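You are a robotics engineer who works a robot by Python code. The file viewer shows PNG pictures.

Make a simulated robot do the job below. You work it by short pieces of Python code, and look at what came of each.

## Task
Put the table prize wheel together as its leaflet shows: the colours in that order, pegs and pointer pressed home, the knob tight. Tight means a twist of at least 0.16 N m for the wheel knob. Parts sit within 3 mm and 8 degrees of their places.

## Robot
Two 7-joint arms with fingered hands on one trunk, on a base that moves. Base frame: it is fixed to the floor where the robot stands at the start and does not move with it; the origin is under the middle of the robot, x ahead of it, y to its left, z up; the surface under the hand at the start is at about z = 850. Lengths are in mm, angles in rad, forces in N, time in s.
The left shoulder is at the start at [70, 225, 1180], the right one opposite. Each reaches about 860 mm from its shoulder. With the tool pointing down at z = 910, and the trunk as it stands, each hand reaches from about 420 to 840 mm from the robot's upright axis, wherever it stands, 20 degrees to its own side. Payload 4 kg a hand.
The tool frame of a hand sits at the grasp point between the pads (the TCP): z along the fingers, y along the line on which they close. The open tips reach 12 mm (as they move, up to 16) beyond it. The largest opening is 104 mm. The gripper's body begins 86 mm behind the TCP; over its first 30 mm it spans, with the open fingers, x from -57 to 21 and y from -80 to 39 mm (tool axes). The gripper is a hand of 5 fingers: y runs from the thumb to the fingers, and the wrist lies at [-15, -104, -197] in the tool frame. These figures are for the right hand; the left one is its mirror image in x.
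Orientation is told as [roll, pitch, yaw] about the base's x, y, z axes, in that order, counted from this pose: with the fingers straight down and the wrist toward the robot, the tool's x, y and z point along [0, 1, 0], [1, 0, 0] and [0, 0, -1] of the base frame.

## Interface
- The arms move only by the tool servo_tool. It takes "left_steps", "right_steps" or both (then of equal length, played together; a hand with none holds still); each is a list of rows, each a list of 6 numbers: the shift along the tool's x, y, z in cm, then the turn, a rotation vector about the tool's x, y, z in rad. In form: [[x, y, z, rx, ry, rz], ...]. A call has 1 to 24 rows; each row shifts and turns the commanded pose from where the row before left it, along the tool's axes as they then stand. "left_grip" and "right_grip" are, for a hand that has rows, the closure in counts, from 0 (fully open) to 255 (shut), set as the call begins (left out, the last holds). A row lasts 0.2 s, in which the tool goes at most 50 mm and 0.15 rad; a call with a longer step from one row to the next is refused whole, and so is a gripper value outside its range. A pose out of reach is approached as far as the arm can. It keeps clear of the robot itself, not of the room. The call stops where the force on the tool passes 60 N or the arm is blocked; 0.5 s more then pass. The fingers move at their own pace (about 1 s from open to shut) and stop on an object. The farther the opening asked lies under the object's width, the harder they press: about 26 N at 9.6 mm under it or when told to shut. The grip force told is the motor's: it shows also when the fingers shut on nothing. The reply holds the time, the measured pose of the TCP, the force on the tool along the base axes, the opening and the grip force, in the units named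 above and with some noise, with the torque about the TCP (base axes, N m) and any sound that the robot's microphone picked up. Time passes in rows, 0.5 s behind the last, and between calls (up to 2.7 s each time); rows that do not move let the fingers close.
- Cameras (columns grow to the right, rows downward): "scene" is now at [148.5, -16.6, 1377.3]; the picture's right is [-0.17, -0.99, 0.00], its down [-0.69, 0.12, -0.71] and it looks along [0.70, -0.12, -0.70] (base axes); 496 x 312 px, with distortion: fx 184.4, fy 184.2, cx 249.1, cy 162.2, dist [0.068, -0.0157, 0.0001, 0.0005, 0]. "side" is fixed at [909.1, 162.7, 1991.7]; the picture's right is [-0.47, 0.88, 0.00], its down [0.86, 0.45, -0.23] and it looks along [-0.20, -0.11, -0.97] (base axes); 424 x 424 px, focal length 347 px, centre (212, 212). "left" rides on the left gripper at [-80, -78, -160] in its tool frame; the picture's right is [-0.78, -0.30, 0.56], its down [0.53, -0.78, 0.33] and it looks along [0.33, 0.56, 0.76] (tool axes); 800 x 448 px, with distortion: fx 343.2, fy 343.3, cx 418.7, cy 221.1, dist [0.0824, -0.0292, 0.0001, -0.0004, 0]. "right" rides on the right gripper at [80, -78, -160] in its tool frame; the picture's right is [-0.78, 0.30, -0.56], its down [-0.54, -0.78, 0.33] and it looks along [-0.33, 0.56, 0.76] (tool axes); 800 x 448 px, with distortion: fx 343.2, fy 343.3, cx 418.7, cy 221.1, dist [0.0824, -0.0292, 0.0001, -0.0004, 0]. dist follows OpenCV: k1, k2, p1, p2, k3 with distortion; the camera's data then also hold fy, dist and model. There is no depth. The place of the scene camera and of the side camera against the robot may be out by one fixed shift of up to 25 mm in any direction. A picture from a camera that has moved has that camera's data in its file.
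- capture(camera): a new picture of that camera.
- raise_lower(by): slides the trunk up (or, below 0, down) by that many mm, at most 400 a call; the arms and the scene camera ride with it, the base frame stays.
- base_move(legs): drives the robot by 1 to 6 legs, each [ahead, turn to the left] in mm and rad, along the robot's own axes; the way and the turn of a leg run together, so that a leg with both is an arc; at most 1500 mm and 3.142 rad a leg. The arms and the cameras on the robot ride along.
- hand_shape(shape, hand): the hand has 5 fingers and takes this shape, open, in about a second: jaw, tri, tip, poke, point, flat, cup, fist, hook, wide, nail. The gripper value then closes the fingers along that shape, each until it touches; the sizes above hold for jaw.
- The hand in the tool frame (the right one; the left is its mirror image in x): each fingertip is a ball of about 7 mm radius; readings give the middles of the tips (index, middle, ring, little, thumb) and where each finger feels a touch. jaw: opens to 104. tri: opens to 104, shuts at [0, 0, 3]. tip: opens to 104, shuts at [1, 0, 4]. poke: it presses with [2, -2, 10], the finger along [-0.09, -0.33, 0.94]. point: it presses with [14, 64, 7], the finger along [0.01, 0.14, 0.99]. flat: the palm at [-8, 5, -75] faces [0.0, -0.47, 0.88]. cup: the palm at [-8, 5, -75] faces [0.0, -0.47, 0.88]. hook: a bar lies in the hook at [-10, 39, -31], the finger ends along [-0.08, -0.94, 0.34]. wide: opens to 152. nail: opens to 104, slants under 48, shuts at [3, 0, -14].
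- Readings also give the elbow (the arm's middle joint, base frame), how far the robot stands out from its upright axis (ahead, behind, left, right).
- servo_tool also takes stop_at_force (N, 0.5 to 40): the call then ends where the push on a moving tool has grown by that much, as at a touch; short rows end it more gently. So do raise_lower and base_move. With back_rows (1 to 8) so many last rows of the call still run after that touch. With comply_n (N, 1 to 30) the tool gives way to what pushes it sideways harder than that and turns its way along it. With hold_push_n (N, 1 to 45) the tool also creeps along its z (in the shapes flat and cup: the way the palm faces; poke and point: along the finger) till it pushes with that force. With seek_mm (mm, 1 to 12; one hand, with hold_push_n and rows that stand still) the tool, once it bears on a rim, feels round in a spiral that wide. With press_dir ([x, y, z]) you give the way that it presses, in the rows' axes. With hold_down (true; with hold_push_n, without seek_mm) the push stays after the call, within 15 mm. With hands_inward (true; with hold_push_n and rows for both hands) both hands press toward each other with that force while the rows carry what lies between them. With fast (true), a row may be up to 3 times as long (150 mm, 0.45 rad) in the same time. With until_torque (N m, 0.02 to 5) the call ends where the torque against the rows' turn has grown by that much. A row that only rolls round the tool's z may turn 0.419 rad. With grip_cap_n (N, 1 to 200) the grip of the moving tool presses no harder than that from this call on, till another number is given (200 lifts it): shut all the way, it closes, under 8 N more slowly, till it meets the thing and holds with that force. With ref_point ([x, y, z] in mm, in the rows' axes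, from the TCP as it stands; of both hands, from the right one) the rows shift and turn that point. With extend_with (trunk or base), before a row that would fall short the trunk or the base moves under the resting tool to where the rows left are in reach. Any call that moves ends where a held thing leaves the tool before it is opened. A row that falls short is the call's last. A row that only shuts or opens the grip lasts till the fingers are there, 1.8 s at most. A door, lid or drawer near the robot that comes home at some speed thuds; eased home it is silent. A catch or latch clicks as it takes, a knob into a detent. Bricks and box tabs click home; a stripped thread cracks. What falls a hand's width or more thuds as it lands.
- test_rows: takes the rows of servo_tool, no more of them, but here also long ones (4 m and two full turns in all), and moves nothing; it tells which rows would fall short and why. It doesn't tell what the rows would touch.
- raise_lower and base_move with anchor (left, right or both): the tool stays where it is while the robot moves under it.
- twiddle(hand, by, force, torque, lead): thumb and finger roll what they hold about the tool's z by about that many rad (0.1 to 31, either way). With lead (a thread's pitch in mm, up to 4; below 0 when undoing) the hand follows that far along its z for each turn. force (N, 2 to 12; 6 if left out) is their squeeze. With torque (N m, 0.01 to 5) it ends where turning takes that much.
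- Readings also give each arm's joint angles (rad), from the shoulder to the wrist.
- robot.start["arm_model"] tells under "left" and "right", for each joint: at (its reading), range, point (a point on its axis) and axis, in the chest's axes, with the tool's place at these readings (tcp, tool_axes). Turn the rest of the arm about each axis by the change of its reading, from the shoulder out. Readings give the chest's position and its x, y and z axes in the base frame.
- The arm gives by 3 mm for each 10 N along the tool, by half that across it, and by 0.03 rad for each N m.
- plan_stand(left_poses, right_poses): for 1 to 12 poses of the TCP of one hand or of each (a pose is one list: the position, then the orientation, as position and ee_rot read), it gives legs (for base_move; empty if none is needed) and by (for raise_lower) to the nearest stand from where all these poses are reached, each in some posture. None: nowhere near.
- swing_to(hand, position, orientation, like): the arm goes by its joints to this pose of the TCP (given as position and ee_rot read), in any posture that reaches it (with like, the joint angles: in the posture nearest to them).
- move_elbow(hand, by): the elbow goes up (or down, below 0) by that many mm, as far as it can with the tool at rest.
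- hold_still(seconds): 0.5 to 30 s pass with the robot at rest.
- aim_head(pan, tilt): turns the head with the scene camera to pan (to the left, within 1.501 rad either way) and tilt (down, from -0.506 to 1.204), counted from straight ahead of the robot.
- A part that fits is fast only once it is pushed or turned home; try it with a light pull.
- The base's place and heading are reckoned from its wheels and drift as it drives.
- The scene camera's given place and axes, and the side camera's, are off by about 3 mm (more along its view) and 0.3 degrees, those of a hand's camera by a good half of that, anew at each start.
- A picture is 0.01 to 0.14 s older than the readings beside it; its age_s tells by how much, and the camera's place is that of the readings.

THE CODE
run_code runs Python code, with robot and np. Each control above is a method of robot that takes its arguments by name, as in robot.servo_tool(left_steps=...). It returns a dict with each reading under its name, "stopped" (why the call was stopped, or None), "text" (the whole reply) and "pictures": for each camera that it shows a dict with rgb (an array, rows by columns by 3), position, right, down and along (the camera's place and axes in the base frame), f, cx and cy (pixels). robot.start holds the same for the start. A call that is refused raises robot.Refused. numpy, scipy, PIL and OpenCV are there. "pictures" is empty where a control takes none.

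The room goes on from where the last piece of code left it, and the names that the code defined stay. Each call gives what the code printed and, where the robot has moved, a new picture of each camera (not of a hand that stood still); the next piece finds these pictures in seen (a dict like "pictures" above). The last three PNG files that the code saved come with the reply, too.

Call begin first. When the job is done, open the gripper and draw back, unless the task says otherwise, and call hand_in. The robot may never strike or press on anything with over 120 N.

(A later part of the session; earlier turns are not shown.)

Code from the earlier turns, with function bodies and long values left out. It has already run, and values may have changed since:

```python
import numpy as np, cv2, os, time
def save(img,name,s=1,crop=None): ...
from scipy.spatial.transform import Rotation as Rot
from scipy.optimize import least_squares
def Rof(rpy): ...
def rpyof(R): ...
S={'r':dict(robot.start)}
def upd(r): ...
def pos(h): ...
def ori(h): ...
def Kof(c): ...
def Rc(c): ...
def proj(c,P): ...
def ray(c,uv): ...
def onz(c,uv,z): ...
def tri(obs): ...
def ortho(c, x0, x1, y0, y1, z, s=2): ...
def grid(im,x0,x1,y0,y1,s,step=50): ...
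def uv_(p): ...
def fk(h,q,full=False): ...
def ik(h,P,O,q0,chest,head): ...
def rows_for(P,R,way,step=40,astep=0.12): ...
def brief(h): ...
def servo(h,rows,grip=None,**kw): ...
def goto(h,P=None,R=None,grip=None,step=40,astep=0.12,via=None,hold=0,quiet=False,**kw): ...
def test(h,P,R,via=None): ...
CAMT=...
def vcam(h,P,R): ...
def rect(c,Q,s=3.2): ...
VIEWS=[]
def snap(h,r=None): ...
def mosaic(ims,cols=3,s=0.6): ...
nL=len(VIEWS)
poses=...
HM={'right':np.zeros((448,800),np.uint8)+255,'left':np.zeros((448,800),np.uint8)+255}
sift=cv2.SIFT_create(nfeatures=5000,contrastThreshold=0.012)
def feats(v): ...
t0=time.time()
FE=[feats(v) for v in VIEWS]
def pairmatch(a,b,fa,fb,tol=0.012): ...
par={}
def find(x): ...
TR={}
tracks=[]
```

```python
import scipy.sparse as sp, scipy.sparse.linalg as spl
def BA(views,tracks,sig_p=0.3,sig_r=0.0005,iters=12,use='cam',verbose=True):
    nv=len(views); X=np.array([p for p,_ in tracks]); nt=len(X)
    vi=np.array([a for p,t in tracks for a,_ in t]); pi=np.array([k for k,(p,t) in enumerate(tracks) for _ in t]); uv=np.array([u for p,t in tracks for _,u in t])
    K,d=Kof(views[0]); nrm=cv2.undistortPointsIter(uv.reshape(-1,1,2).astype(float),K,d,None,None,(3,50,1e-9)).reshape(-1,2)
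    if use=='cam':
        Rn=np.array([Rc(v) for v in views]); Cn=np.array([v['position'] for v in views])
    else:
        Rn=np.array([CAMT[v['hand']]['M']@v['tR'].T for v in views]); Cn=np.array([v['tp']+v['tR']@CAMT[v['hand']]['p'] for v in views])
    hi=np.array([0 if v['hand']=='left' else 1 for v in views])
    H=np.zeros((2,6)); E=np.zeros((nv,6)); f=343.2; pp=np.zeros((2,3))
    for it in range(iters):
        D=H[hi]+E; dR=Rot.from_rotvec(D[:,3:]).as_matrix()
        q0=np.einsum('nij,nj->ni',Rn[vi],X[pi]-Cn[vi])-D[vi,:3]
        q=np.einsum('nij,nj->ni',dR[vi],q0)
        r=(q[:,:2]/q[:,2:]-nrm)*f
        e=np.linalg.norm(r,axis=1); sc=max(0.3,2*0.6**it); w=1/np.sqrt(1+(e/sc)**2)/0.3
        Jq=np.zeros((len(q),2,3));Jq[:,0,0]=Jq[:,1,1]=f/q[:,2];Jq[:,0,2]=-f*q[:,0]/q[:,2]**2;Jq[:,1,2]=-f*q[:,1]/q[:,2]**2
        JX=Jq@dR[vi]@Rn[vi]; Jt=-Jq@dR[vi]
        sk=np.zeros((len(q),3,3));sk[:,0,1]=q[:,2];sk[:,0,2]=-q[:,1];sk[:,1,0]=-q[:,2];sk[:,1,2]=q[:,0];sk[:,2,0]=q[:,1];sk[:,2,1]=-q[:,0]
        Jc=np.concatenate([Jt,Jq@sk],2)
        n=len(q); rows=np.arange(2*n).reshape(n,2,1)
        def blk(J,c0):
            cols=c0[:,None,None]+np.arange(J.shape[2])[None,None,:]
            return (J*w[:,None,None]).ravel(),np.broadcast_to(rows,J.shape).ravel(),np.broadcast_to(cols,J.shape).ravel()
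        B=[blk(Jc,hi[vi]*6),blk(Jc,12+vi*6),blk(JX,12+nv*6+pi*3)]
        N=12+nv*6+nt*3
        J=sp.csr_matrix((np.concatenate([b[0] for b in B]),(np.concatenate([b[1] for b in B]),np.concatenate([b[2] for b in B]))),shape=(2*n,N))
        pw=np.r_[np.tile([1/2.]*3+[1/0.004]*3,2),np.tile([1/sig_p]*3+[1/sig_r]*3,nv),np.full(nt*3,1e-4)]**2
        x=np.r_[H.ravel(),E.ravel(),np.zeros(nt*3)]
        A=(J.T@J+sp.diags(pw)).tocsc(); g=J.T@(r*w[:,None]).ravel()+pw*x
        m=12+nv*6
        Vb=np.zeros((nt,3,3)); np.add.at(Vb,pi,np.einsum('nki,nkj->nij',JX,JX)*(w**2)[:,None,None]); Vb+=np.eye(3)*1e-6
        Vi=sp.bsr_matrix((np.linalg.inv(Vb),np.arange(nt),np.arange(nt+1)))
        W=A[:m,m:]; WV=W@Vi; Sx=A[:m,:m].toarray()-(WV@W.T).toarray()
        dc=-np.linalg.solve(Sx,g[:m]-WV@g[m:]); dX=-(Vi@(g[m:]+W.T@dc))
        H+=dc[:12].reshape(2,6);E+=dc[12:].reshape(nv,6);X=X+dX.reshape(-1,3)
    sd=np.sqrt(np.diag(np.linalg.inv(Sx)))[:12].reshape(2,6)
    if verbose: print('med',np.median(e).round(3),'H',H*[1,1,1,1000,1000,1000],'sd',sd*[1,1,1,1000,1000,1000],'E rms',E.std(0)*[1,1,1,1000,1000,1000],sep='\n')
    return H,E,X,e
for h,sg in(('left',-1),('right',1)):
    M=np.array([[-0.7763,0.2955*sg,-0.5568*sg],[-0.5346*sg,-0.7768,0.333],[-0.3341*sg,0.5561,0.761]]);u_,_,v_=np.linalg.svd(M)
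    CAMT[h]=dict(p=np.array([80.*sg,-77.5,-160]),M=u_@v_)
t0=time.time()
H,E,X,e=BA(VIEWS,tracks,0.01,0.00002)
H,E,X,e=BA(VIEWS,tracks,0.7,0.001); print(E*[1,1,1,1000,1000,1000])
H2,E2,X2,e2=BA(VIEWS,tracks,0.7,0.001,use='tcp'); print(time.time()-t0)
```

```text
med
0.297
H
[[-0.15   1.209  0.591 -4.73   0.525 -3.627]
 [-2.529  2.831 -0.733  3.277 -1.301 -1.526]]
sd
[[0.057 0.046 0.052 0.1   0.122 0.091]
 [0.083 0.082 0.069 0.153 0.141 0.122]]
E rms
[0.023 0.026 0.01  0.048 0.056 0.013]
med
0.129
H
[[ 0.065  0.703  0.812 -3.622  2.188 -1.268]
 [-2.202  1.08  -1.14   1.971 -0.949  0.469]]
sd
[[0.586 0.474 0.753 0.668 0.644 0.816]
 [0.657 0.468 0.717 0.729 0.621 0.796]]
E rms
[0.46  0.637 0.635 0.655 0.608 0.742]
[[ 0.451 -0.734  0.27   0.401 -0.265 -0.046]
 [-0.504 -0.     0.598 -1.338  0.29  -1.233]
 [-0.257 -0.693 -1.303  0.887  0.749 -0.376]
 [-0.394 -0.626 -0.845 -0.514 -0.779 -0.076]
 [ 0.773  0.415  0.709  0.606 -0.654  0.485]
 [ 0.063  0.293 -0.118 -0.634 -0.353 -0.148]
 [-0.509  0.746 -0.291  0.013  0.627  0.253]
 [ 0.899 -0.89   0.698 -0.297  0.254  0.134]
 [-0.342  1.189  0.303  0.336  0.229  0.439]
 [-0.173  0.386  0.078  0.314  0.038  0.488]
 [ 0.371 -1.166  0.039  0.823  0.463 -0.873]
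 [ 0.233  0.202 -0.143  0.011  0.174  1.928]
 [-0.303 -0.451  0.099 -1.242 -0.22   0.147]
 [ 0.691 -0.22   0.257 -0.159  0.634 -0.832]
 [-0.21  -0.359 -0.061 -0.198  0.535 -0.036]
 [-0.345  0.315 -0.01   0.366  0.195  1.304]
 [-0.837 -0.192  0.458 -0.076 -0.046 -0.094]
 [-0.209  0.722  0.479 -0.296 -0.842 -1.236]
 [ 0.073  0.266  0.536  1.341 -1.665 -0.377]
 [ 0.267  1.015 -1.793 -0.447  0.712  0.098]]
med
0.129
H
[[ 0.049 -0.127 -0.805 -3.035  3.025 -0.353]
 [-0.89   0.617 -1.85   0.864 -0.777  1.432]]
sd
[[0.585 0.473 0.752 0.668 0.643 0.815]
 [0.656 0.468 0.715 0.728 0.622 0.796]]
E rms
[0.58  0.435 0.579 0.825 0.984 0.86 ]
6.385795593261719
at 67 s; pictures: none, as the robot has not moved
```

```python
print(np.c_[E[:,:3],E2[:,:3],E[:,3:]*1000,E2[:,3:]*1000].round(2))
print([np.corrcoef(E[:,i],E2[:,i])[0,1].round(2) for i in range(6)])
for v in VIEWS:
    p=v['position']-v['tR']@CAMT[v['hand']]['p']; Rr=Rc(v).T@CAMT[v['hand']]['M']; pc=v['position']-Rr@CAMT[v['hand']]['p']
    print(v['hand'],(pc-v['tp']).round(2),(Rot.from_matrix(Rr@v['tR'].T).as_rotvec()*1000).round(1),v['chest'],v['age_s'])
```

```text
[[ 0.45 -0.73  0.27  0.85  0.58 -0.46  0.4  -0.26 -0.05  0.23 -0.32  0.5 ]
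 [-0.5  -0.    0.6   0.66  0.33  0.91 -1.34  0.29 -1.23 -0.85  0.63 -0.84]
 [-0.26 -0.69 -1.3  -1.07 -0.15 -0.85  0.89  0.75 -0.38 -0.11 -0.34 -0.86]
 [-0.39 -0.63 -0.84 -0.72  0.01  0.65 -0.51 -0.78 -0.08  0.26  0.    1.03]
 [ 0.77  0.42  0.71  0.14 -0.16  0.11  0.61 -0.65  0.49  0.36 -0.78  1.16]
 [ 0.06  0.29 -0.12  0.   -0.42  0.07 -0.63 -0.35 -0.15 -0.77  0.84 -0.62]
 [-0.51  0.75 -0.29 -0.45 -0.84  0.36  0.01  0.63  0.25  2.07 -0.17 -1.14]
 [ 0.9  -0.89  0.7  -0.22  0.35 -0.85 -0.3   0.25  0.13  0.59  0.49  0.24]
 [-0.34  1.19  0.3   0.11  0.56  0.11  0.34  0.23  0.44 -1.28 -0.73 -0.48]
 [-0.17  0.39  0.08  0.7  -0.28 -0.14  0.31  0.04  0.49 -0.69  0.57  0.99]
 [ 0.37 -1.17  0.04  0.48  0.71 -0.37  0.82  0.46 -0.87  1.26  2.76 -1.01]
 [ 0.23  0.2  -0.14  0.09 -0.23 -0.45  0.01  0.17  1.93 -1.12 -0.78  0.77]
 [-0.3  -0.45  0.1  -0.27  0.25 -0.08 -1.24 -0.22  0.15  0.22  1.32  0.1 ]
 [ 0.69 -0.22  0.26 -0.77 -0.61 -0.31 -0.16  0.63 -0.83 -0.23 -1.44  0.48]
 [-0.21 -0.36 -0.06 -0.74  0.3   1.03 -0.2   0.54 -0.04  0.57 -1.22 -1.61]
 [-0.34  0.31 -0.01  0.76  0.53  0.71  0.37  0.19  1.3   0.3   0.48 -0.56]
 [-0.84 -0.19  0.46 -0.21 -0.26  0.26 -0.08 -0.05 -0.09  0.69 -0.33  0.33]
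 [-0.21  0.72  0.48 -0.34 -0.65  0.33 -0.3  -0.84 -1.24  0.08 -1.47 -0.31]
 [ 0.07  0.27  0.54 -0.07 -0.12 -1.18  1.34 -1.67 -0.38 -0.91  0.51  0.25]
 [ 0.27  1.01 -1.79  0.98  0.16 -0.16 -0.45  0.71  0.1  -0.8   0.12  1.65]]
[np.float64(0.14), np.float64(-0.36), np.float64(0.03), np.float64(0.07), np.float64(-0.0), np.float64(0.29)]
left [-1.26 -0.51 -0.47] [-0.4 -0.4  0.5] [ 172.3   60.9 1178.3] 0.032
left [-0.7  -1.14 -1.34] [ 0.2 -0.3  0.9] [ 172.8   61.  1178.3] 0.048
left [ 0.35 -0.11 -0.52] [-1.1 -0.6 -1.5] [ 173.6   61.2 1177.3] 0.023
left [ 1.07 -0.31 -1.44] [ 0.  -0.5  1.7] [ 173.5   61.6 1177.3] 0.043
left [ 0.26 -2.07  0.14] [-0.7 -0.8  0.2] [ 173.2   61.7 1177.3] 0.05
left [ 1.42 -1.   -0.09] [ 1.7 -0.7 -0.1] [ 172.8   61.7 1178.1] 0.043
left [ 0.31 -1.92 -0.4 ] [2.4 1.4 0. ] [ 172.8   61.9 1178.1] 0.046
left [-0.42  1.64  1.17] [0.4 0.1 0.6] [ 173.    61.1 1180.3] 0.05
left [-1.24 -1.42 -0.44] [-1.1  0.9 -1.9] [ 172.6   61.6 1180.3] 0.035
left [ 0.17 -2.12 -0.38] [-0.4 -1.4  0.1] [ 173.2   61.9 1180.1] 0.033
right [-1.91 -0.67 -0.74] [2.  1.2 0.5] [ 173.2   62.5 1177.5] 0.027
right [ 0.51 -0.57 -0.14] [-0.9 -1.6 -0.6] [ 173.1   62.3 1177.5] 0.053
right [-0.54 -0.46 -0.44] [ 1.3  2.1 -1. ] [ 173.1   62.  1177.7] 0.046
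right [ 0.82  0.33 -0.47] [-2.5  1.4  0.9] [ 172.8   61.4 1178.3] 0.045
right [ 0.7  -0.89 -1.72] [-0.3 -1.1 -2.3] [ 173.    61.3 1178.4] 0.049
right [ 1.13 -1.77 -0.43] [ 1.5 -0.3 -1.4] [ 172.7   61.1 1178.4] 0.031
right [ 1.23 -0.44  0.15] [-0.8  0.2 -0.1] [ 173.2   61.3 1178.4] 0.042
right [1.13 1.1  0.25] [-1.2 -0.4  0.3] [ 173.8   61.2 1176.9] 0.05
right [-0.04  1.35  0.77] [2.1 0.7 2.6] [ 173.2   61.8 1180. ] 0.023
right [ 2.02 -1.72 -0.85] [-1.3  0.4  1.2] [ 173.3   60.6 1179.5] 0.043
at 67 s; pictures: none, as the robot has not moved
```

```python
def fuse(c,tp,tR,h):
    Rr=Rc(c).T@CAMT[h]['M']; pc=c['position']-Rr@CAMT[h]['p']
    Rm=Rot.from_rotvec(0.4*Rot.from_matrix(tR@Rr.T).as_rotvec()).as_matrix()@Rr
    return (pc+tp)/2,Rm
for v in VIEWS:
    v['raw']={k:v[k] for k in('position','right','down','along','tp','tR')}
    v['tp'],v['tR']=fuse(v,v['tp'],v['tR'],v['hand'])
H,E,X,e=BA(VIEWS,tracks,0.42,0.0007,use='tcp',iters=14)
HE={}
for k,h in enumerate(('left','right')):
    M=CAMT[h]['M']; HE[h]=dict(p=CAMT[h]['p']+M.T@H[k,:3],M=Rot.from_rotvec(H[k,3:]).as_matrix()@M); print(h,HE[h])
def setpose(c,C,M):
    c['position']=np.array(C);c['right'],c['down'],c['along']=M
    h=c['hand']; c['R']=M.T@HE[h]['M']; c['P']=C-c['R']@HE[h]['p']
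for i,v in enumerate(VIEWS):
    k=0 if v['hand']=='left' else 1; D=H[k]+E[i]
    Rn=CAMT[v['hand']]['M']@v['tR'].T; Cn=v['tp']+v['tR']@CAMT[v['hand']]['p']
    setpose(v,Cn+Rn.T@D[:3],Rot.from_rotvec(D[3:]).as_matrix()@Rn)
m=(np.abs(X[:,2]-850)<30)&(X[:,0]<1000)
print(np.histogram(X[m,2],bins=np.arange(840,872,1)))
import matplotlib; matplotlib.use('Agg'); import matplotlib.pyplot as plt
plt.figure(figsize=(12,7)); plt.scatter(-X[m,1],X[m,0],c=X[m,2],vmin=846,vmax=858,s=8,cmap='jet'); plt.colorbar(); plt.axis('equal'); plt.savefig('p.png',dpi=90); plt.close()
```

```text
med
0.129
H
[[ 0.045  0.311 -0.146 -3.24   2.64  -0.842]
 [-1.655  0.915 -1.536  1.404 -0.956  0.847]]
sd
[[0.39  0.302 0.517 0.479 0.482 0.564]
 [0.444 0.311 0.492 0.522 0.467 0.55 ]]
E rms
[0.362 0.286 0.394 0.496 0.51  0.605]
left {'p': array([ -79.918,  -77.836, -159.983]), 'M': array([[-0.775, -0.295,  0.559],
       [ 0.536, -0.775,  0.335],
       [ 0.334,  0.559,  0.758]])}
right {'p': array([  81.309,  -79.554, -159.942]), 'M': array([[-0.776,  0.296, -0.558],
       [-0.535, -0.777,  0.331],
       [-0.336,  0.555,  0.761]])}
(array([  1,   0,   2,   1,   2,   1,   6,   8,   8,  28,  64,  66,  25,  14,  21,  32, 321,  56,  15,  14,  12,   6,  13,   9,  14,   9,   5,   2,   6,   6,
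         9]), array([840, 841, 842, 843, 844, 845, 846, 847, 848, 849, 850, 851, 852, 853, 854, 855, 856, 857, 858, 859, 860, 861, 862, 863, 864, 865, 866, 867, 868, 869,
       870, 871]))
Traceback (most recent call last):
  File "code14", line 22, in <module>
    import matplotlib; matplotlib.use('Agg'); import matplotlib.pyplot as plt
    ^^^^^^^^^^^^^^^^^
ModuleNotFoundError: No module named 'matplotlib'
at 67 s; pictures: none, as the robot has not moved
```

```python
mm=(np.abs(X[:,2]-851)<2.5)&(X[:,0]<1000)&(X[:,0]>450)
A=np.c_[np.ones(mm.sum()),X[mm,0]-700,X[mm,1]]; print('table',np.linalg.lstsq(A,X[mm,2],rcond=None)[0],mm.sum())
mm=(np.abs(X[:,2]-856.4)<1)&(X[:,0]<900)&(X[:,1]>100)
A=np.c_[np.ones(mm.sum()),X[mm,0]-700,X[mm,1]-300]; print('seg',np.linalg.lstsq(A,X[mm,2],rcond=None)[0],mm.sum())
save(grid(ortho(VIEWS[0],510,880,110,510,856.4,3),510,880,110,510,3),'a.png')
save(grid(ortho(VIEWS[11],730,880,-570,-260,865,4.5),730,880,-570,-260,4.5,25),'b.png')
save(grid(ortho(VIEWS[15],720,960,-260,-30,860,4.5),720,960,-260,-30,4.5,25),'c.png')
```

```text
table [851.006   0.      0.   ] 197
seg [856.561   0.001   0.   ] 379
at 67 s; pictures: a.png, b.png, c.png
```

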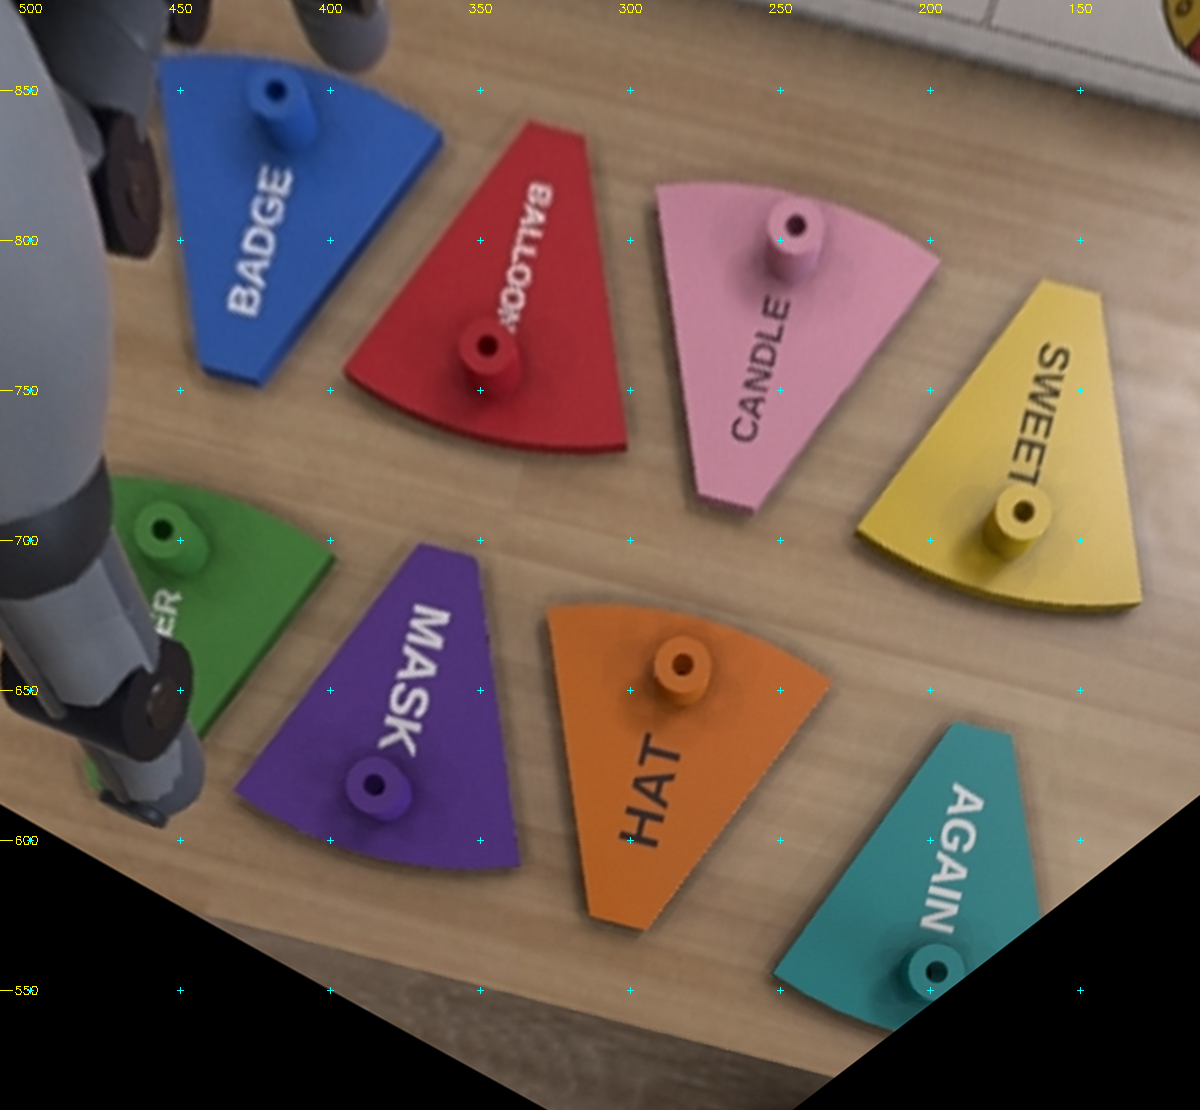

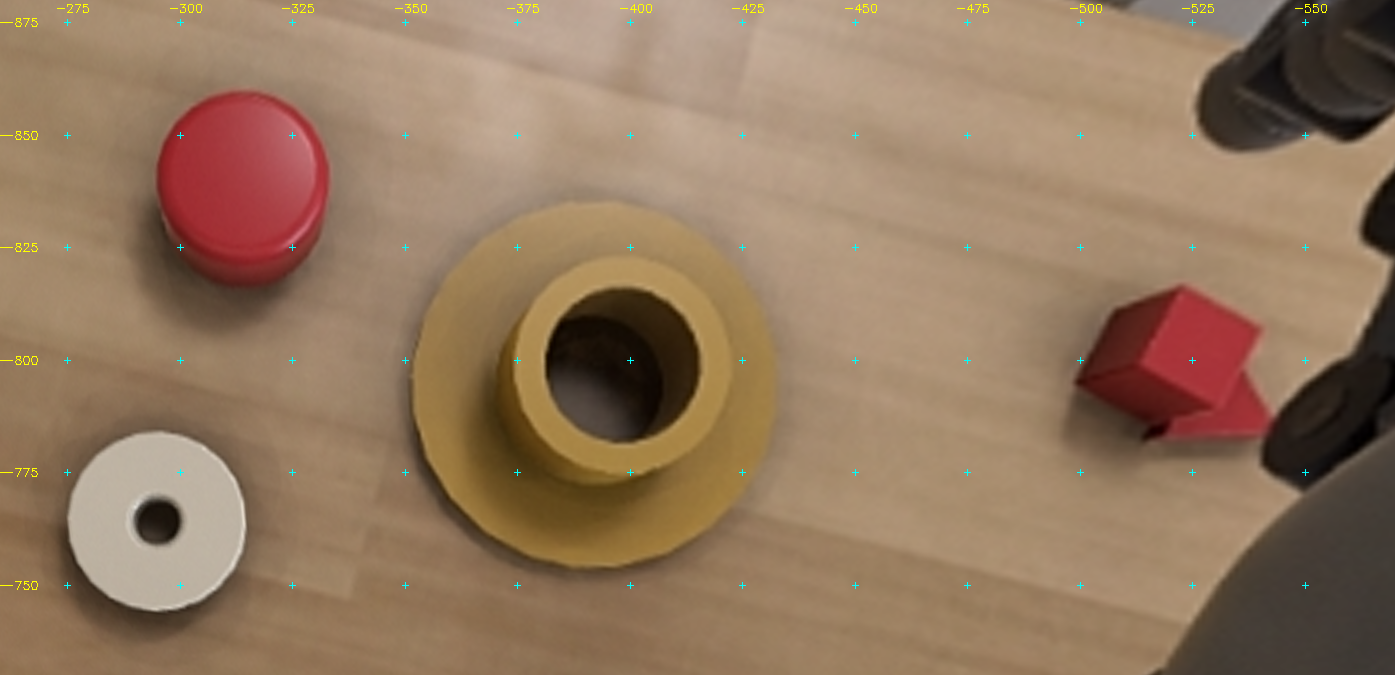

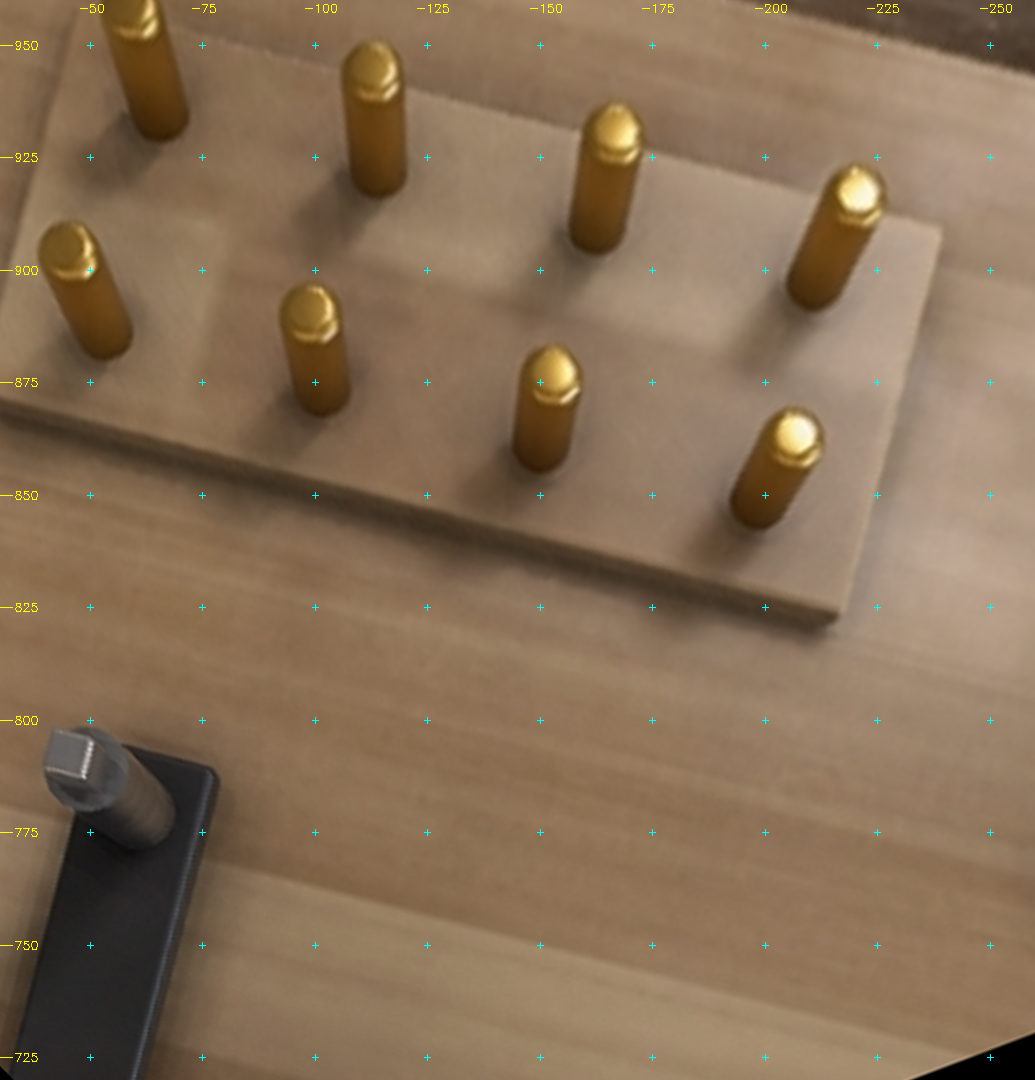

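```python
from scipy.ndimage import map_coordinates, gaussian_filter1d
def circ(c,r,n=48,a0=0,a1=2*np.pi):
    a=np.linspace(a0,a1,n,endpoint=False); 
    return np.array(c)+r*np.c_[np.cos(a),np.sin(a),0*a], np.c_[-np.sin(a),np.cos(a),0*a]
def line(a,b,n=12):
    a=np.array(a,float);b=np.array(b,float);t=np.linspace(0,1,n)[:,None]
    return a+(b-a)*t, np.tile((b-a)/np.linalg.norm(b-a),(n,1))
def cat(*L): return np.vstack([l[0] for l in L]),np.vstack([l[1] for l in L])
def azi(v,c): d=v['position'][:2]-np.array(c[:2]); return np.arctan2(d[1],d[0])
def sil(v,c,r,z0,z1,n=10):
    d=np.linalg.norm(v['position'][:2]-np.array(c[:2])); a=azi(v,c); b=np.arccos(min(1,r/d))
    return cat(*[line([c[0]+r*np.cos(a+s*b),c[1]+r*np.sin(a+s*b),z0],[c[0]+r*np.cos(a+s*b),c[1]+r*np.sin(a+s*b),z1],n) for s in(1,-1)])
def near(v,c,r,n=20,w=1.2): a=azi(v,c); return circ(c,r,n,a-w,a+w)
def far(v,c,r,n=20,w=1.2): a=azi(v,c)+np.pi; return circ(c,r,n,a-w,a+w)
def lin(v):
    if '_f' not in v: v['_f']=v['rgb'].astype(np.float32)
    return v['_f']
def find_edges(v,P,T,k,mask=True,thr=4):
    u=proj(v,P);t=proj(v,P+0.05*T)-u;t/=np.linalg.norm(t,axis=1)[:,None]+1e-12;n=np.c_[-t[:,1],t[:,0]]
    Hh,Ww=v['rgb'].shape[:2]
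    ok=(u[:,0]>k+2)&(u[:,0]<Ww-k-3)&(u[:,1]>k+2)&(u[:,1]<Hh-k-3)&((P-v['position'])@v['along']>20)
    M=v.get('mask',HM.get(v.get('hand')))
    if mask and M is not None: ok&=M[np.clip(u[:,1],0,Hh-1).astype(int),np.clip(u[:,0],0,Ww-1).astype(int)]>0
    s=np.arange(-k-1,k+1.01,0.2); im=lin(v); pr=0
    for o in(-0.7,0,0.7):
        pts=u[:,None,:]+s[None,:,None]*n[:,None,:]+o*t[:,None,:]
        pr=pr+cv2.remap(im,pts[...,0].astype(np.float32),pts[...,1].astype(np.float32),cv2.INTER_CUBIC)/3
    g=np.linalg.norm(gaussian_filter1d(pr,2.0,axis=1,order=1,mode='nearest'),axis=2)*5
    g=g[:,5:-5];s=s[5:-5]; gw=g*(1-0.3*(s/k)**2)
    j=gw.argmax(1);i=np.arange(len(j)); ok&=(j>0)&(j<len(s)-1); j=np.clip(j,1,len(s)-2)
    a,b,c=g[i,j-1],g[i,j],g[i,j+1]; off=s[j]+0.2*np.clip(0.5*(a-c)/(a-2*b+c-1e-9),-1.5,1.5)
    ok&=b>thr
    return u+off[:,None]*n,n,ok,b
def edgefit(views,model,x0,free=None,ks=(5,3,2,1.5),mask=True,thr=4,prior=None,verbose=True,name=''):
    x=np.array(x0,float); free=list(range(len(x))) if free is None else list(free)
    for k in ks:
        D=[]
        for v in views:
            P,T=model(x,v); q,n,ok,b=find_edges(v,P,T,k,mask,thr)
            if ok.sum()>=4: D.append((v,q,n,ok,np.minimum(1,b/15)**.5))
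        def res(y):
            xx=x.copy();xx[free]=y
            r=[(((proj(v,model(xx,v)[0])-q)*n).sum(1)*w)[ok] for v,q,n,ok,w in D]
            if prior is not None: r.append(((xx-np.array(x0))/np.array(prior))[free]*0.5)
            return np.concatenate(r)
        r=least_squares(res,x[free],loss='cauchy',f_scale=max(0.3,k/5),diff_step=None,x_scale=1.0); x[free]=r.x
    if verbose: print(name,x.round(2),'views',len(D),'n',len(r.fun),'med',np.median(np.abs(r.fun)).round(2))
    return x
def show(v,P,size=None,out=300,center=None,col=(0,255,0)):
    u=proj(v,P); c=(u.min(0)+u.max(0))/2 if center is None else proj(v,center)[0]
    if size is None: size=max(30,(u.max(0)-u.min(0)).max()*1.5)
    s=out/size; Mx=np.array([[s,0,out/2-s*c[0]],[0,s,out/2-s*c[1]]])
    im=cv2.warpAffine(v['rgb'],Mx,(out,out),flags=cv2.INTER_CUBIC)
    if col is not None:
        for p in u*s+Mx[:,2]:
            if np.abs(p).max()<5000: cv2.circle(im,(int(round(p[0]*16)),int(round(p[1]*16))),14,col,-1,cv2.LINE_AA,4)
    return im
def vis(v,P,m=8):
    u=proj(v,P)[0]; Hh,Ww=v['rgb'].shape[:2]
    if not(m<u[0]<Ww-m and m<u[1]<Hh-m) or (np.array(P)-v['position'])@v['along']<20: return False
    q=Rc(v)@(np.array(P)-v['position'])
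    if np.hypot(q[0],q[1])>1.5*q[2]: return False
    M=v.get('mask',HM[v['hand']]); return M[int(u[1]),int(u[0])]>0
def best(P,n=4,views=None):
    vs=[v for v in (views or VIEWS) if vis(v,P)]; vs.sort(key=lambda v:np.linalg.norm(v['position']-P)); return vs[:n]
ims=[]
def m_ring(x,v): return cat(circ(x[:3],x[3]),circ(x[:3],x[4],24))
def m_cyl(x,v): return cat(circ(x[:3],x[3]),sil(v,x,x[3],x[2]-x[4],x[2]-2))
G={}
for nm,mod,x0,fr in [('washer',m_ring,[764,-295,863,19.5,5.3],None),('cap',m_ring,[795,-392,878,22.5,16],None),('knob',lambda x,v:cat(circ(x[:3],x[3]),sil(v,x,x[3],854,x[2]-3)),[833,-314,872,18],None),('hub',m_ring,[548,-366,895,15,5],None)]:
    vs=best(np.array(x0[:3]),6); G[nm]=x=edgefit(vs,mod,x0,fr,ks=(8,5,3,2,1.5),name=nm)
    ims+=[show(v,mod(x,v)[0]) for v in (vs*4)[:4]]
save(mosaic(ims,4,1),'a.png')
ims=[]
for P in ([624,-24,920],[778,-62,900]):
    vs=best(np.array(P),12); ims+=[show(v,[P],size=130,col=None) for v in (vs*8)[:8]]
save(mosaic(ims,4,1),'b.png')
```

```text
washer [ 764.3  -294.73  862.78   19.87    5.34] views 6 n 417 med 0.14
cap [ 796.18 -394.33  879.92   16.34   16.32] views 6 n 368 med 0.11
knob [ 838.56 -313.97  872.42   18.51] views 6 n 370 med 0.21
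hub [ 543.52 -313.25 1161.01    2.88    0.93] views 1 n 71 med 0.06
at 67 s; pictures: a.png, b.png
```

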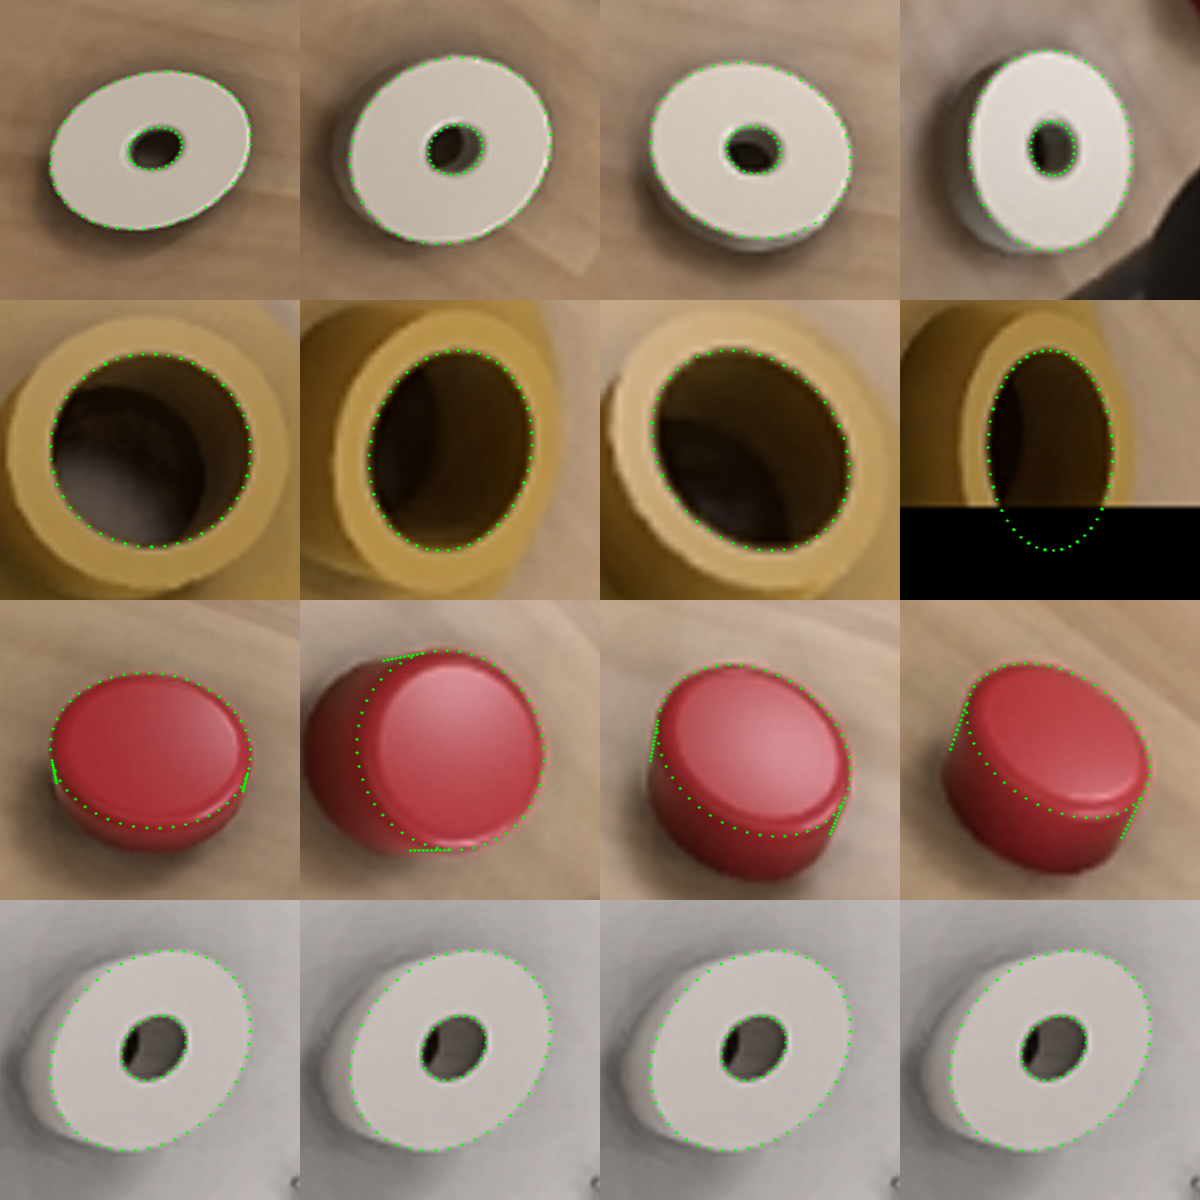

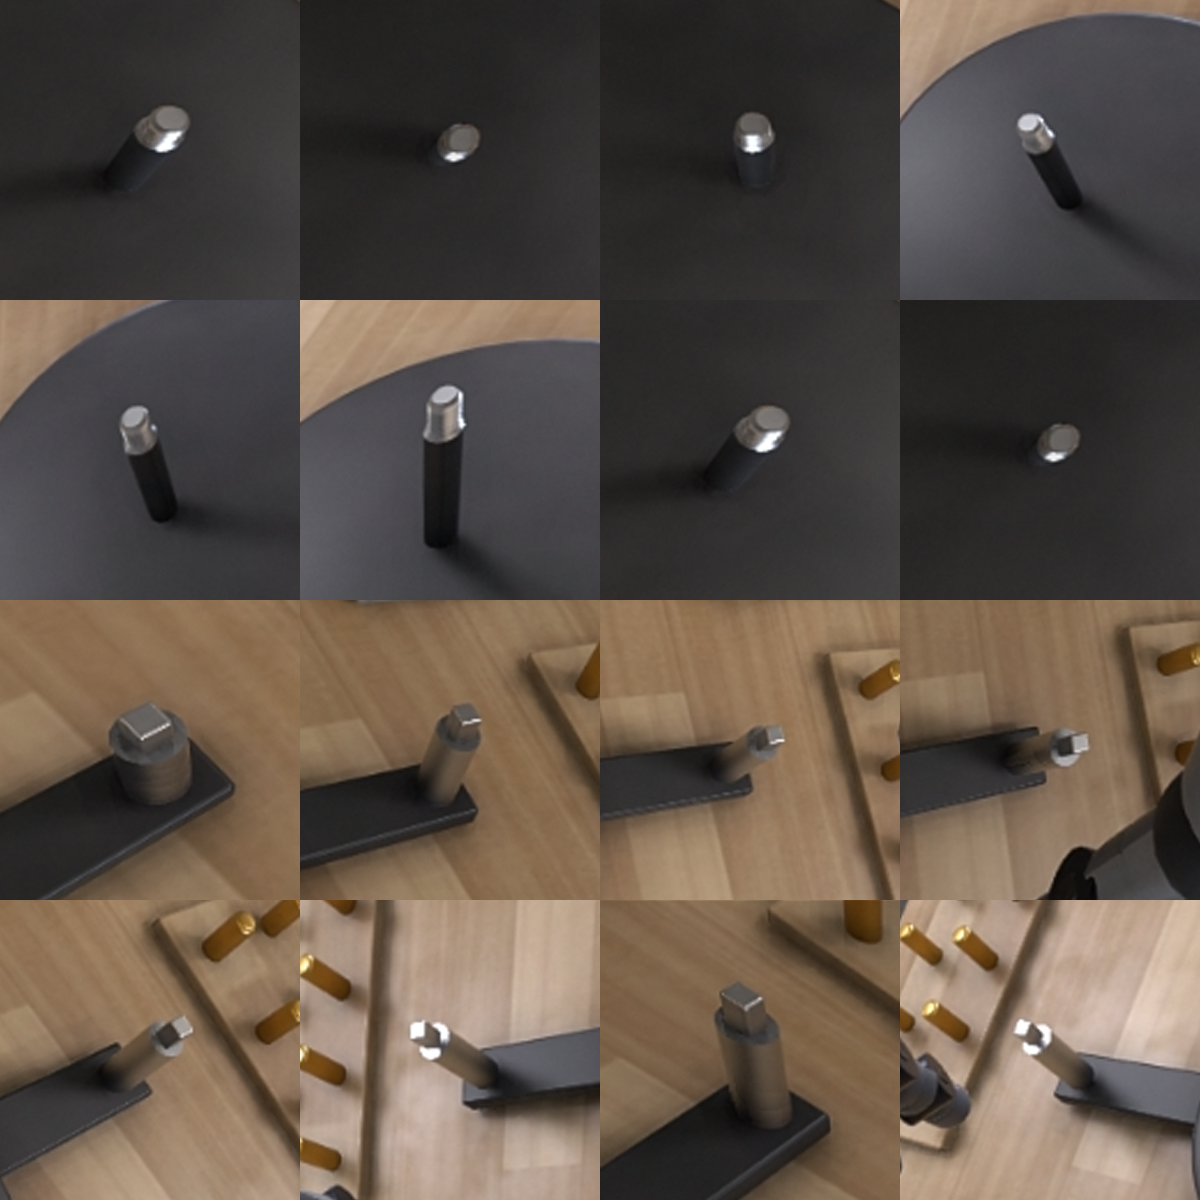

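```python
ims=[]
vs=best(np.array([624,-24,920]),12)
def m_base(x,v): return cat(far(v,x[:3],x[3],40,1.4))
G['base']=edgefit(vs,m_base,[624,-24,866,85],ks=(8,5,3,2),name='base')
def m_axtop(x,v): return cat(far(v,x[:3],x[3],16,1.6))
G['axtop']=edgefit(vs,m_axtop,[624,-24,946,4],ks=(8,5,3,2),name='axtop')
vsl=[v for v in vs if v['hand']=='left']
def m_ax(x,v): return cat(sil(v,x,x[2],880,920),near(v,[x[0],x[1],x[3]],x[2],10),near(v,[x[0],x[1],x[4]],x[2],10))
G['axle']=edgefit(vsl,m_ax,[*G['axtop'][:2],5,866,932],ks=(5,3,2),name='axle')
ims+=[show(v,np.vstack([m_ax(G['axle'],v)[0],m_axtop(G['axtop'],v)[0]]),size=90) for v in (vs*8)[:8]]
SEG0={'blue':(837,411),'red':(756,343),'pink':(795,246),'yellow':(703,172),'green':(697,449),'purple':(613,381),'orange':(655,283),'teal':(557,203)}
def m_hole(x,v): return circ(x[:3],x[3],20)
for k,p in SEG0.items():
    vs=best(np.array([*p,872]),7); x=edgefit(vs,m_hole,[*p,872,3.2],ks=(4,3,2,1.5),name=k); G[k]=x
    ims.append(show(vs[0],m_hole(x,0)[0],size=70))
save(mosaic(ims,4,1),'a.png')
```

```text
base [625.78 -22.79 871.09  84.27] views 6 n 220 med 0.12
axtop [625.58 -22.88 945.15   4.02] views 6 n 96 med 0.12
axle [625.67 -22.72   4.77 873.2  931.93] views 3 n 120 med 0.07
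blue [837.37 413.19 870.72   3.25] views 2 n 40 med 0.04
red [755.82 345.44 870.5    3.28] views 7 n 140 med 0.05
pink [794.4  246.71 870.54   3.29] views 7 n 140 med 0.04
yellow [702.94 173.82 870.35   3.38] views 7 n 140 med 0.07
green [696.94 449.55 870.56   3.41] views 5 n 93 med 0.05
purple [615.32 381.76 870.46   3.44] views 4 n 80 med 0.05
orange [653.9  282.99 870.44   3.43] views 7 n 140 med 0.06
teal [555.49 201.66 870.17   3.45] views 5 n 94 med 0.07
at 67 s; pictures: a.png
```

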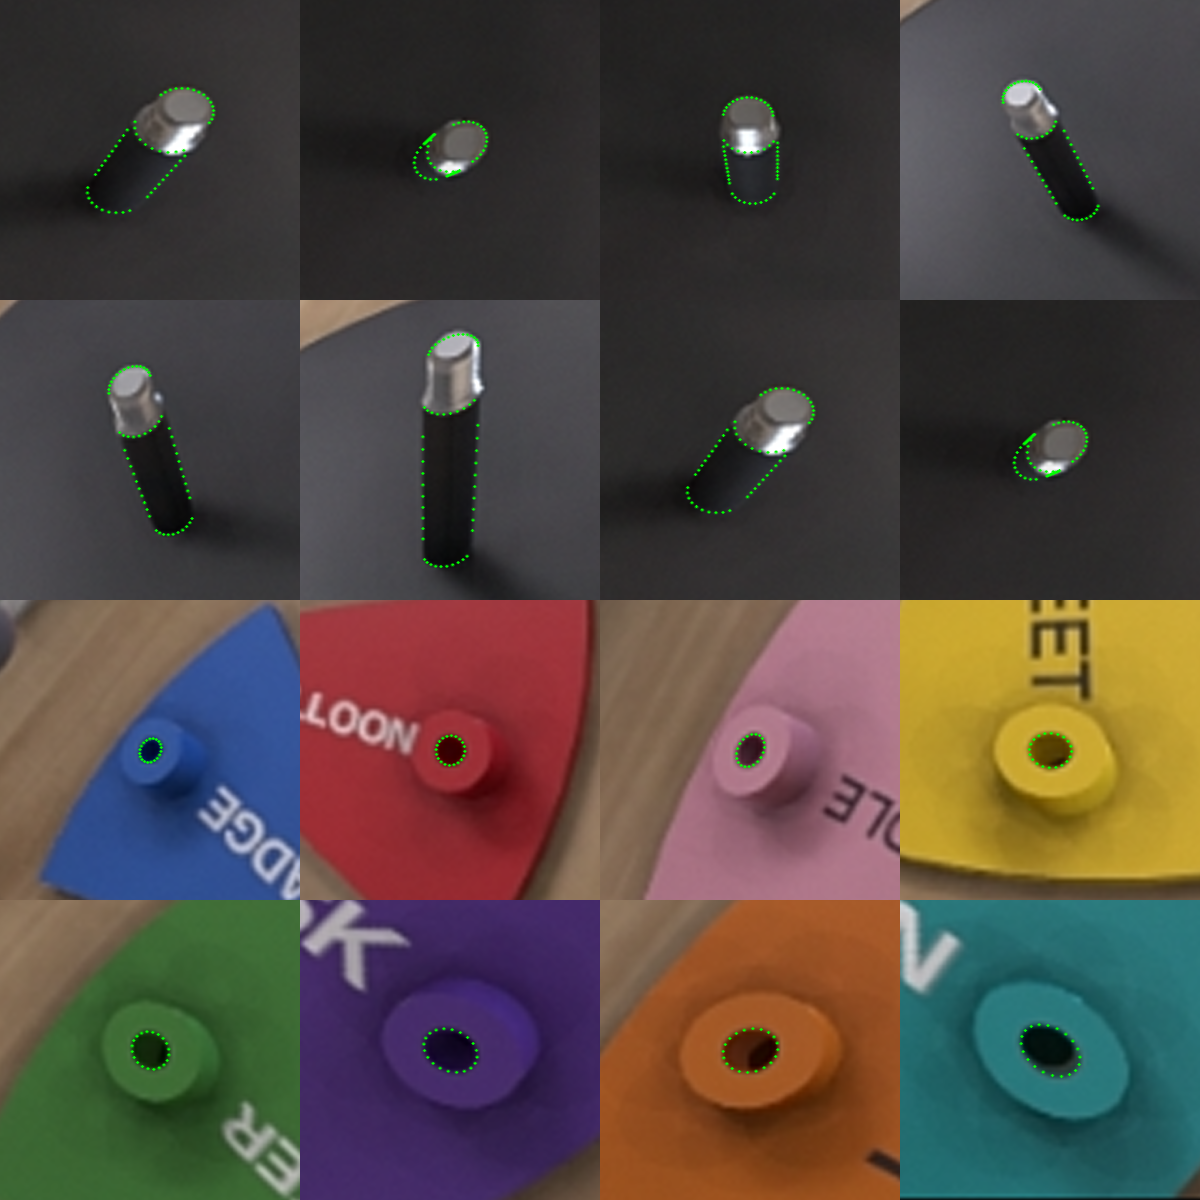

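```python
from scipy.spatial import cKDTree
def build_map():
    global MAPX,MAPD
    vi=np.array([a for p,t in tracks for a,_ in t]); pi=np.array([k for k,(p,t) in enumerate(tracks) for _ in t]); uvs=np.array([u for p,t in tracks for _,u in t])
    trees=[cKDTree(f[0]) for f in FE]; MX=[];MD=[]
    for k,(p,t) in enumerate(tracks):
        es=e[pi==k]
        if (es<0.5).sum()<3: continue
        Cs=np.array([VIEWS[a]['position'] for a,_ in t]); d=X[k]-Cs; d/=np.linalg.norm(d,axis=1)[:,None]
        if (d@d.T).min()>np.cos(0.06): continue
        for (a,u),ee in zip(t,es):
            if ee<0.5:
                for j in trees[a].query_ball_point(u,1e-3): MX.append(X[k]);MD.append(FE[a][1][j])
    MAPX=np.array(MX);MAPD=np.array(MD)
build_map(); print(MAPX.shape)
MAPOK=np.ones(len(MAPX),bool)
def loc(h,refine=True,verbose=False):
    c=dict(robot.capture(camera=h)['pictures'][h]); c['hand']=h
    c['tp'],c['tR']=fuse(c,pos(h),ori(h),h)
    C0=c['tp']+c['tR']@HE[h]['p']; M0=HE[h]['M']@c['tR'].T; setpose(c,C0,M0); c['nin']=0; c['sd']=np.full(3,.42)
    if refine:
        uv,d=feats(c); c['fe']=(uv,d)
        q=(MAPX-C0)@M0.T; ok=MAPOK&(q[:,2]>50)&(np.hypot(q[:,0],q[:,1])<1.45*q[:,2]); idx=np.where(ok)[0]
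        u=proj(c,MAPX[idx]); dd,nn=cKDTree(uv).query(u,k=6,distance_upper_bound=3.5)
        val=np.isfinite(dd); nn=np.where(val,nn,0); sim=np.where(val,np.einsum('nkd,nd->nk',d[nn],MAPD[idx]),0)
        b=sim.argmax(1); s=sim.max(1); g=s>0.90; j=nn[np.arange(len(b)),b][g]; ii=idx[g]
        o=np.argsort(-s[g]); _,un=np.unique(uv[j[o]].round(2),axis=0,return_index=True); j=j[o][un]; ii=ii[o][un]
        if len(j)>=8:
            K,dd_=Kof(c); nrm=cv2.undistortPointsIter(uv[j].reshape(-1,1,2).astype(float),K,dd_,None,None,(3,50,1e-9)).reshape(-1,2); XX=MAPX[ii]
            def pose(x):
                Rt=Rot.from_rotvec(x[3:]/1000).as_matrix()@c['tR']; return c['tp']+x[:3]+Rt@HE[h]['p'],HE[h]['M']@Rt.T
            def rr(x):
                C,M=pose(x); q=(XX-C)@M.T; return (q[:,:2]/q[:,2:]-nrm)*343.2
            x=np.zeros(6)
            for sc in(1.5,0.8,0.5,0.35,0.35):
                w=1/np.sqrt(1+(np.linalg.norm(rr(x),axis=1)/sc)**2)**1.5/0.4
                r=least_squares(lambda x:np.r_[(rr(x)*w[:,None]).ravel(),x/[.42,.42,.42,.7,.7,.7]],x); x=r.x
            setpose(c,*pose(x)); c['nin']=int((np.linalg.norm(rr(x),axis=1)<0.6).sum()); c['sd']=np.sqrt(np.diag(np.linalg.inv(r.jac.T@r.jac)))[:3]
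    if verbose: print(h[0],'loc',c['P'].round(2),rpyof(c['R']).round(4).tolist(),'d',(c['P']-c['tp']).round(2),'n',c['nin'],'sd',c['sd'].round(2))
    return c
def rel(h,d,w=(0,0,0),n=1,hold=1,grip=None,R=None,**kw):
    R=ori(h) if R is None else R
    rows=rows_for(np.zeros(3),R,[(np.array(d,float),Rot.from_rotvec(w).as_matrix()@R)],max(1e-3,min(45,np.linalg.norm(d)/n+1e-3)),0.13)+[[0]*6]*hold
    return servo(h,rows,grip,**kw)
c=loc('left',verbose=True)
for d in ([0,0,0],[0,0,0],[0,0,0],[.5,0,0],[.5,0,0],[0,1,0],[-1,0,0],[0,-1,0],[0,0,-10],[0,0,-30],[0,0,40]):
    rel('left',d); print(d,end=' '); c=loc('left',verbose=True)
```

```text
(10697, 3)
l loc [ 640.55  300.87 1059.28] [0.003, 0.0023, -0.2517] d [ 0.38  1.38 -0.17] n 827 sd [0.04 0.04 0.06]
[0, 0, 0] l loc [ 640.56  300.86 1059.27] [0.003, 0.0023, -0.2517] d [ 0.23  1.12 -0.08] n 812 sd [0.04 0.04 0.06]
[0, 0, 0] l loc [ 640.55  300.86 1059.25] [0.003, 0.0022, -0.2518] d [ 0.23  1.12 -0.09] n 814 sd [0.04 0.04 0.06]
[0, 0, 0] l loc [ 640.55  300.87 1059.26] [0.003, 0.0022, -0.2518] d [ 0.23  1.13 -0.09] n 827 sd [0.04 0.04 0.06]
[0.5, 0, 0] l loc [ 641.78  300.52 1059.13] [0.003, 0.0024, -0.2517] d [ 0.38  0.18 -0.5 ] n 797 sd [0.04 0.04 0.06]
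[0.5, 0, 0] l loc [ 641.63  300.5  1059.17] [0.003, 0.0023, -0.2517] d [ 0.26  0.17 -0.47] n 810 sd [0.04 0.04 0.06]
[0, 1, 0] l loc [ 642.17  301.42 1060.03] [0.0026, 0.0019, -0.2518] d [0.31 0.24 0.16] n 786 sd [0.04 0.05 0.06]
[-1, 0, 0] l loc [ 641.3   301.84 1059.88] [0.0028, 0.002, -0.2519] d [-0.47 -0.2   0.55] n 806 sd [0.04 0.04 0.06]
[0, -1, 0] l loc [ 641.14  301.   1060.85] [0.0033, 0.0024, -0.2516] d [-0.22  0.15 -0.11] n 807 sd [0.04 0.04 0.06]
[0, 0, -10] l loc [ 641.91  301.81 1050.12] [0.0029, 0.0026, -0.2522] d [-0.22  0.16 -0.38] n 797 sd [0.04 0.04 0.06]
[0, 0, -30] l loc [ 641.65  300.73 1018.95] [0.0029, 0.0027, -0.2514] d [ 0.66 -0.22 -0.24] n 781 sd [0.04 0.04 0.06]
[0, 0, 40] l loc [ 641.71  301.92 1058.66] [0.003, 0.0021, -0.2516] d [ 0.09  0.04 -0.61] n 791 sd [0.04 0.04 0.06]
at 94 s; pictures: scene, side
```

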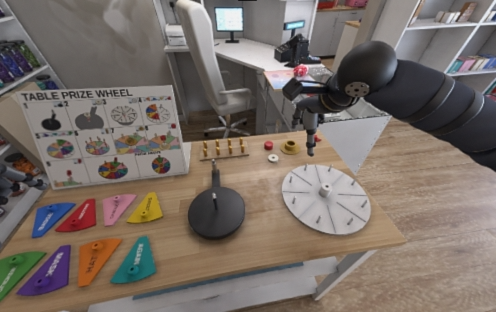

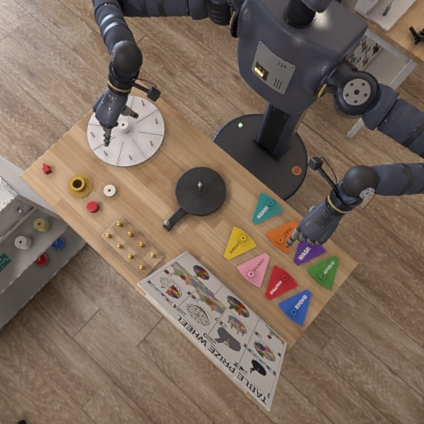

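```python
goto('right',[640,-330,1130],[0,0,-0.25],hold=1)
q=np.array(S['r']['right_joint angles']); print(q)
like=q.copy(); like[4]+=np.pi; like[5]*=-1; like[6]+=np.pi
try:
    r=upd(robot.swing_to(hand='right',position=[640,-330,1130],orientation=[0,0,-0.25],like=like.tolist())); print(brief('right'),r['right_joint angles'])
except robot.Refused as ex: print('refused',ex)
r=upd(robot.hand_shape(shape='tri',hand='right')); print(r['right_fingertips'],r['right_grip_width'])
for g in (100,140,180,210,230,255):
    r=servo('right',[[0]*6]*3,g); print(g,r['right_grip_width'],r['right_grip_force'],r['right_fingertips'])
```

```text
r p=[ 642.1 -328.8 1128.8] rpy=[0.008, -0.001, -0.251] F=[ 0.7  0.3 -0.3] T=[ 0.03 -0.03 -0.02] w=97.8 gf=0.0 stop=None err [ 2.1  1.2 -1.2]
[ 1.489  0.965 -0.979  1.89  -1.95   1.653 -2.346]
r p=[ 639.5 -329.4 1129.9] rpy=[-0.003, 0.0, -0.252] F=[ 0.2 -1.   0.3] T=[ 0.    0.   -0.03] w=97.8 gf=0.0 stop=None [1.497, 0.96, -0.983, 1.89, 1.19, -1.663, 0.796]
[[7.1, 57.0, 3.9], [-9.8, 55.7, 4.4], [-25.4, -7.4, -55.7], [-36.8, -8.8, -62.0], [1.0, -59.6, 1.7]] 102.0
100 64.7 0.0 [[9.9, 38.1, 4.1], [-8.9, 39.2, 3.6], [-25.4, -7.4, -55.7], [-36.8, -8.8, -62.0], [0.1, -39.7, 3.8]]
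140 46.3 0.0 [[9.1, 31.5, 4.3], [-9.2, 31.3, 4.4], [-24.4, -6.7, -55.6], [-37.1, -8.2, -60.9], [0.5, -31.0, 2.6]]
180 30.8 0.0 [[9.7, 22.6, 3.5], [-9.3, 21.9, 4.1], [-24.4, -6.7, -55.6], [-37.1, -8.2, -60.9], [0.1, -22.4, 2.3]]
210 17.5 0.0 [[8.9, 16.3, 4.8], [-9.6, 16.0, 4.0], [-24.4, -6.7, -55.6], [-36.0, -7.3, -62.1], [0.2, -15.8, 3.2]]
230 10.5 0.1 [[9.0, 11.6, 3.9], [-9.7, 12.5, 3.6], [-24.4, -6.7, -55.6], [-36.0, -7.3, -62.1], [-0.1, -12.5, 3.2]]
255 0.1 26.1 [[9.5, 0.6, 2.7], [-10.1, 1.9, 1.8], [-24.6, -6.4, -59.8], [-36.0, -6.7, -66.6], [0.2, 2.6, 0.9]]
at 113 s; pictures: scene, right, side
```

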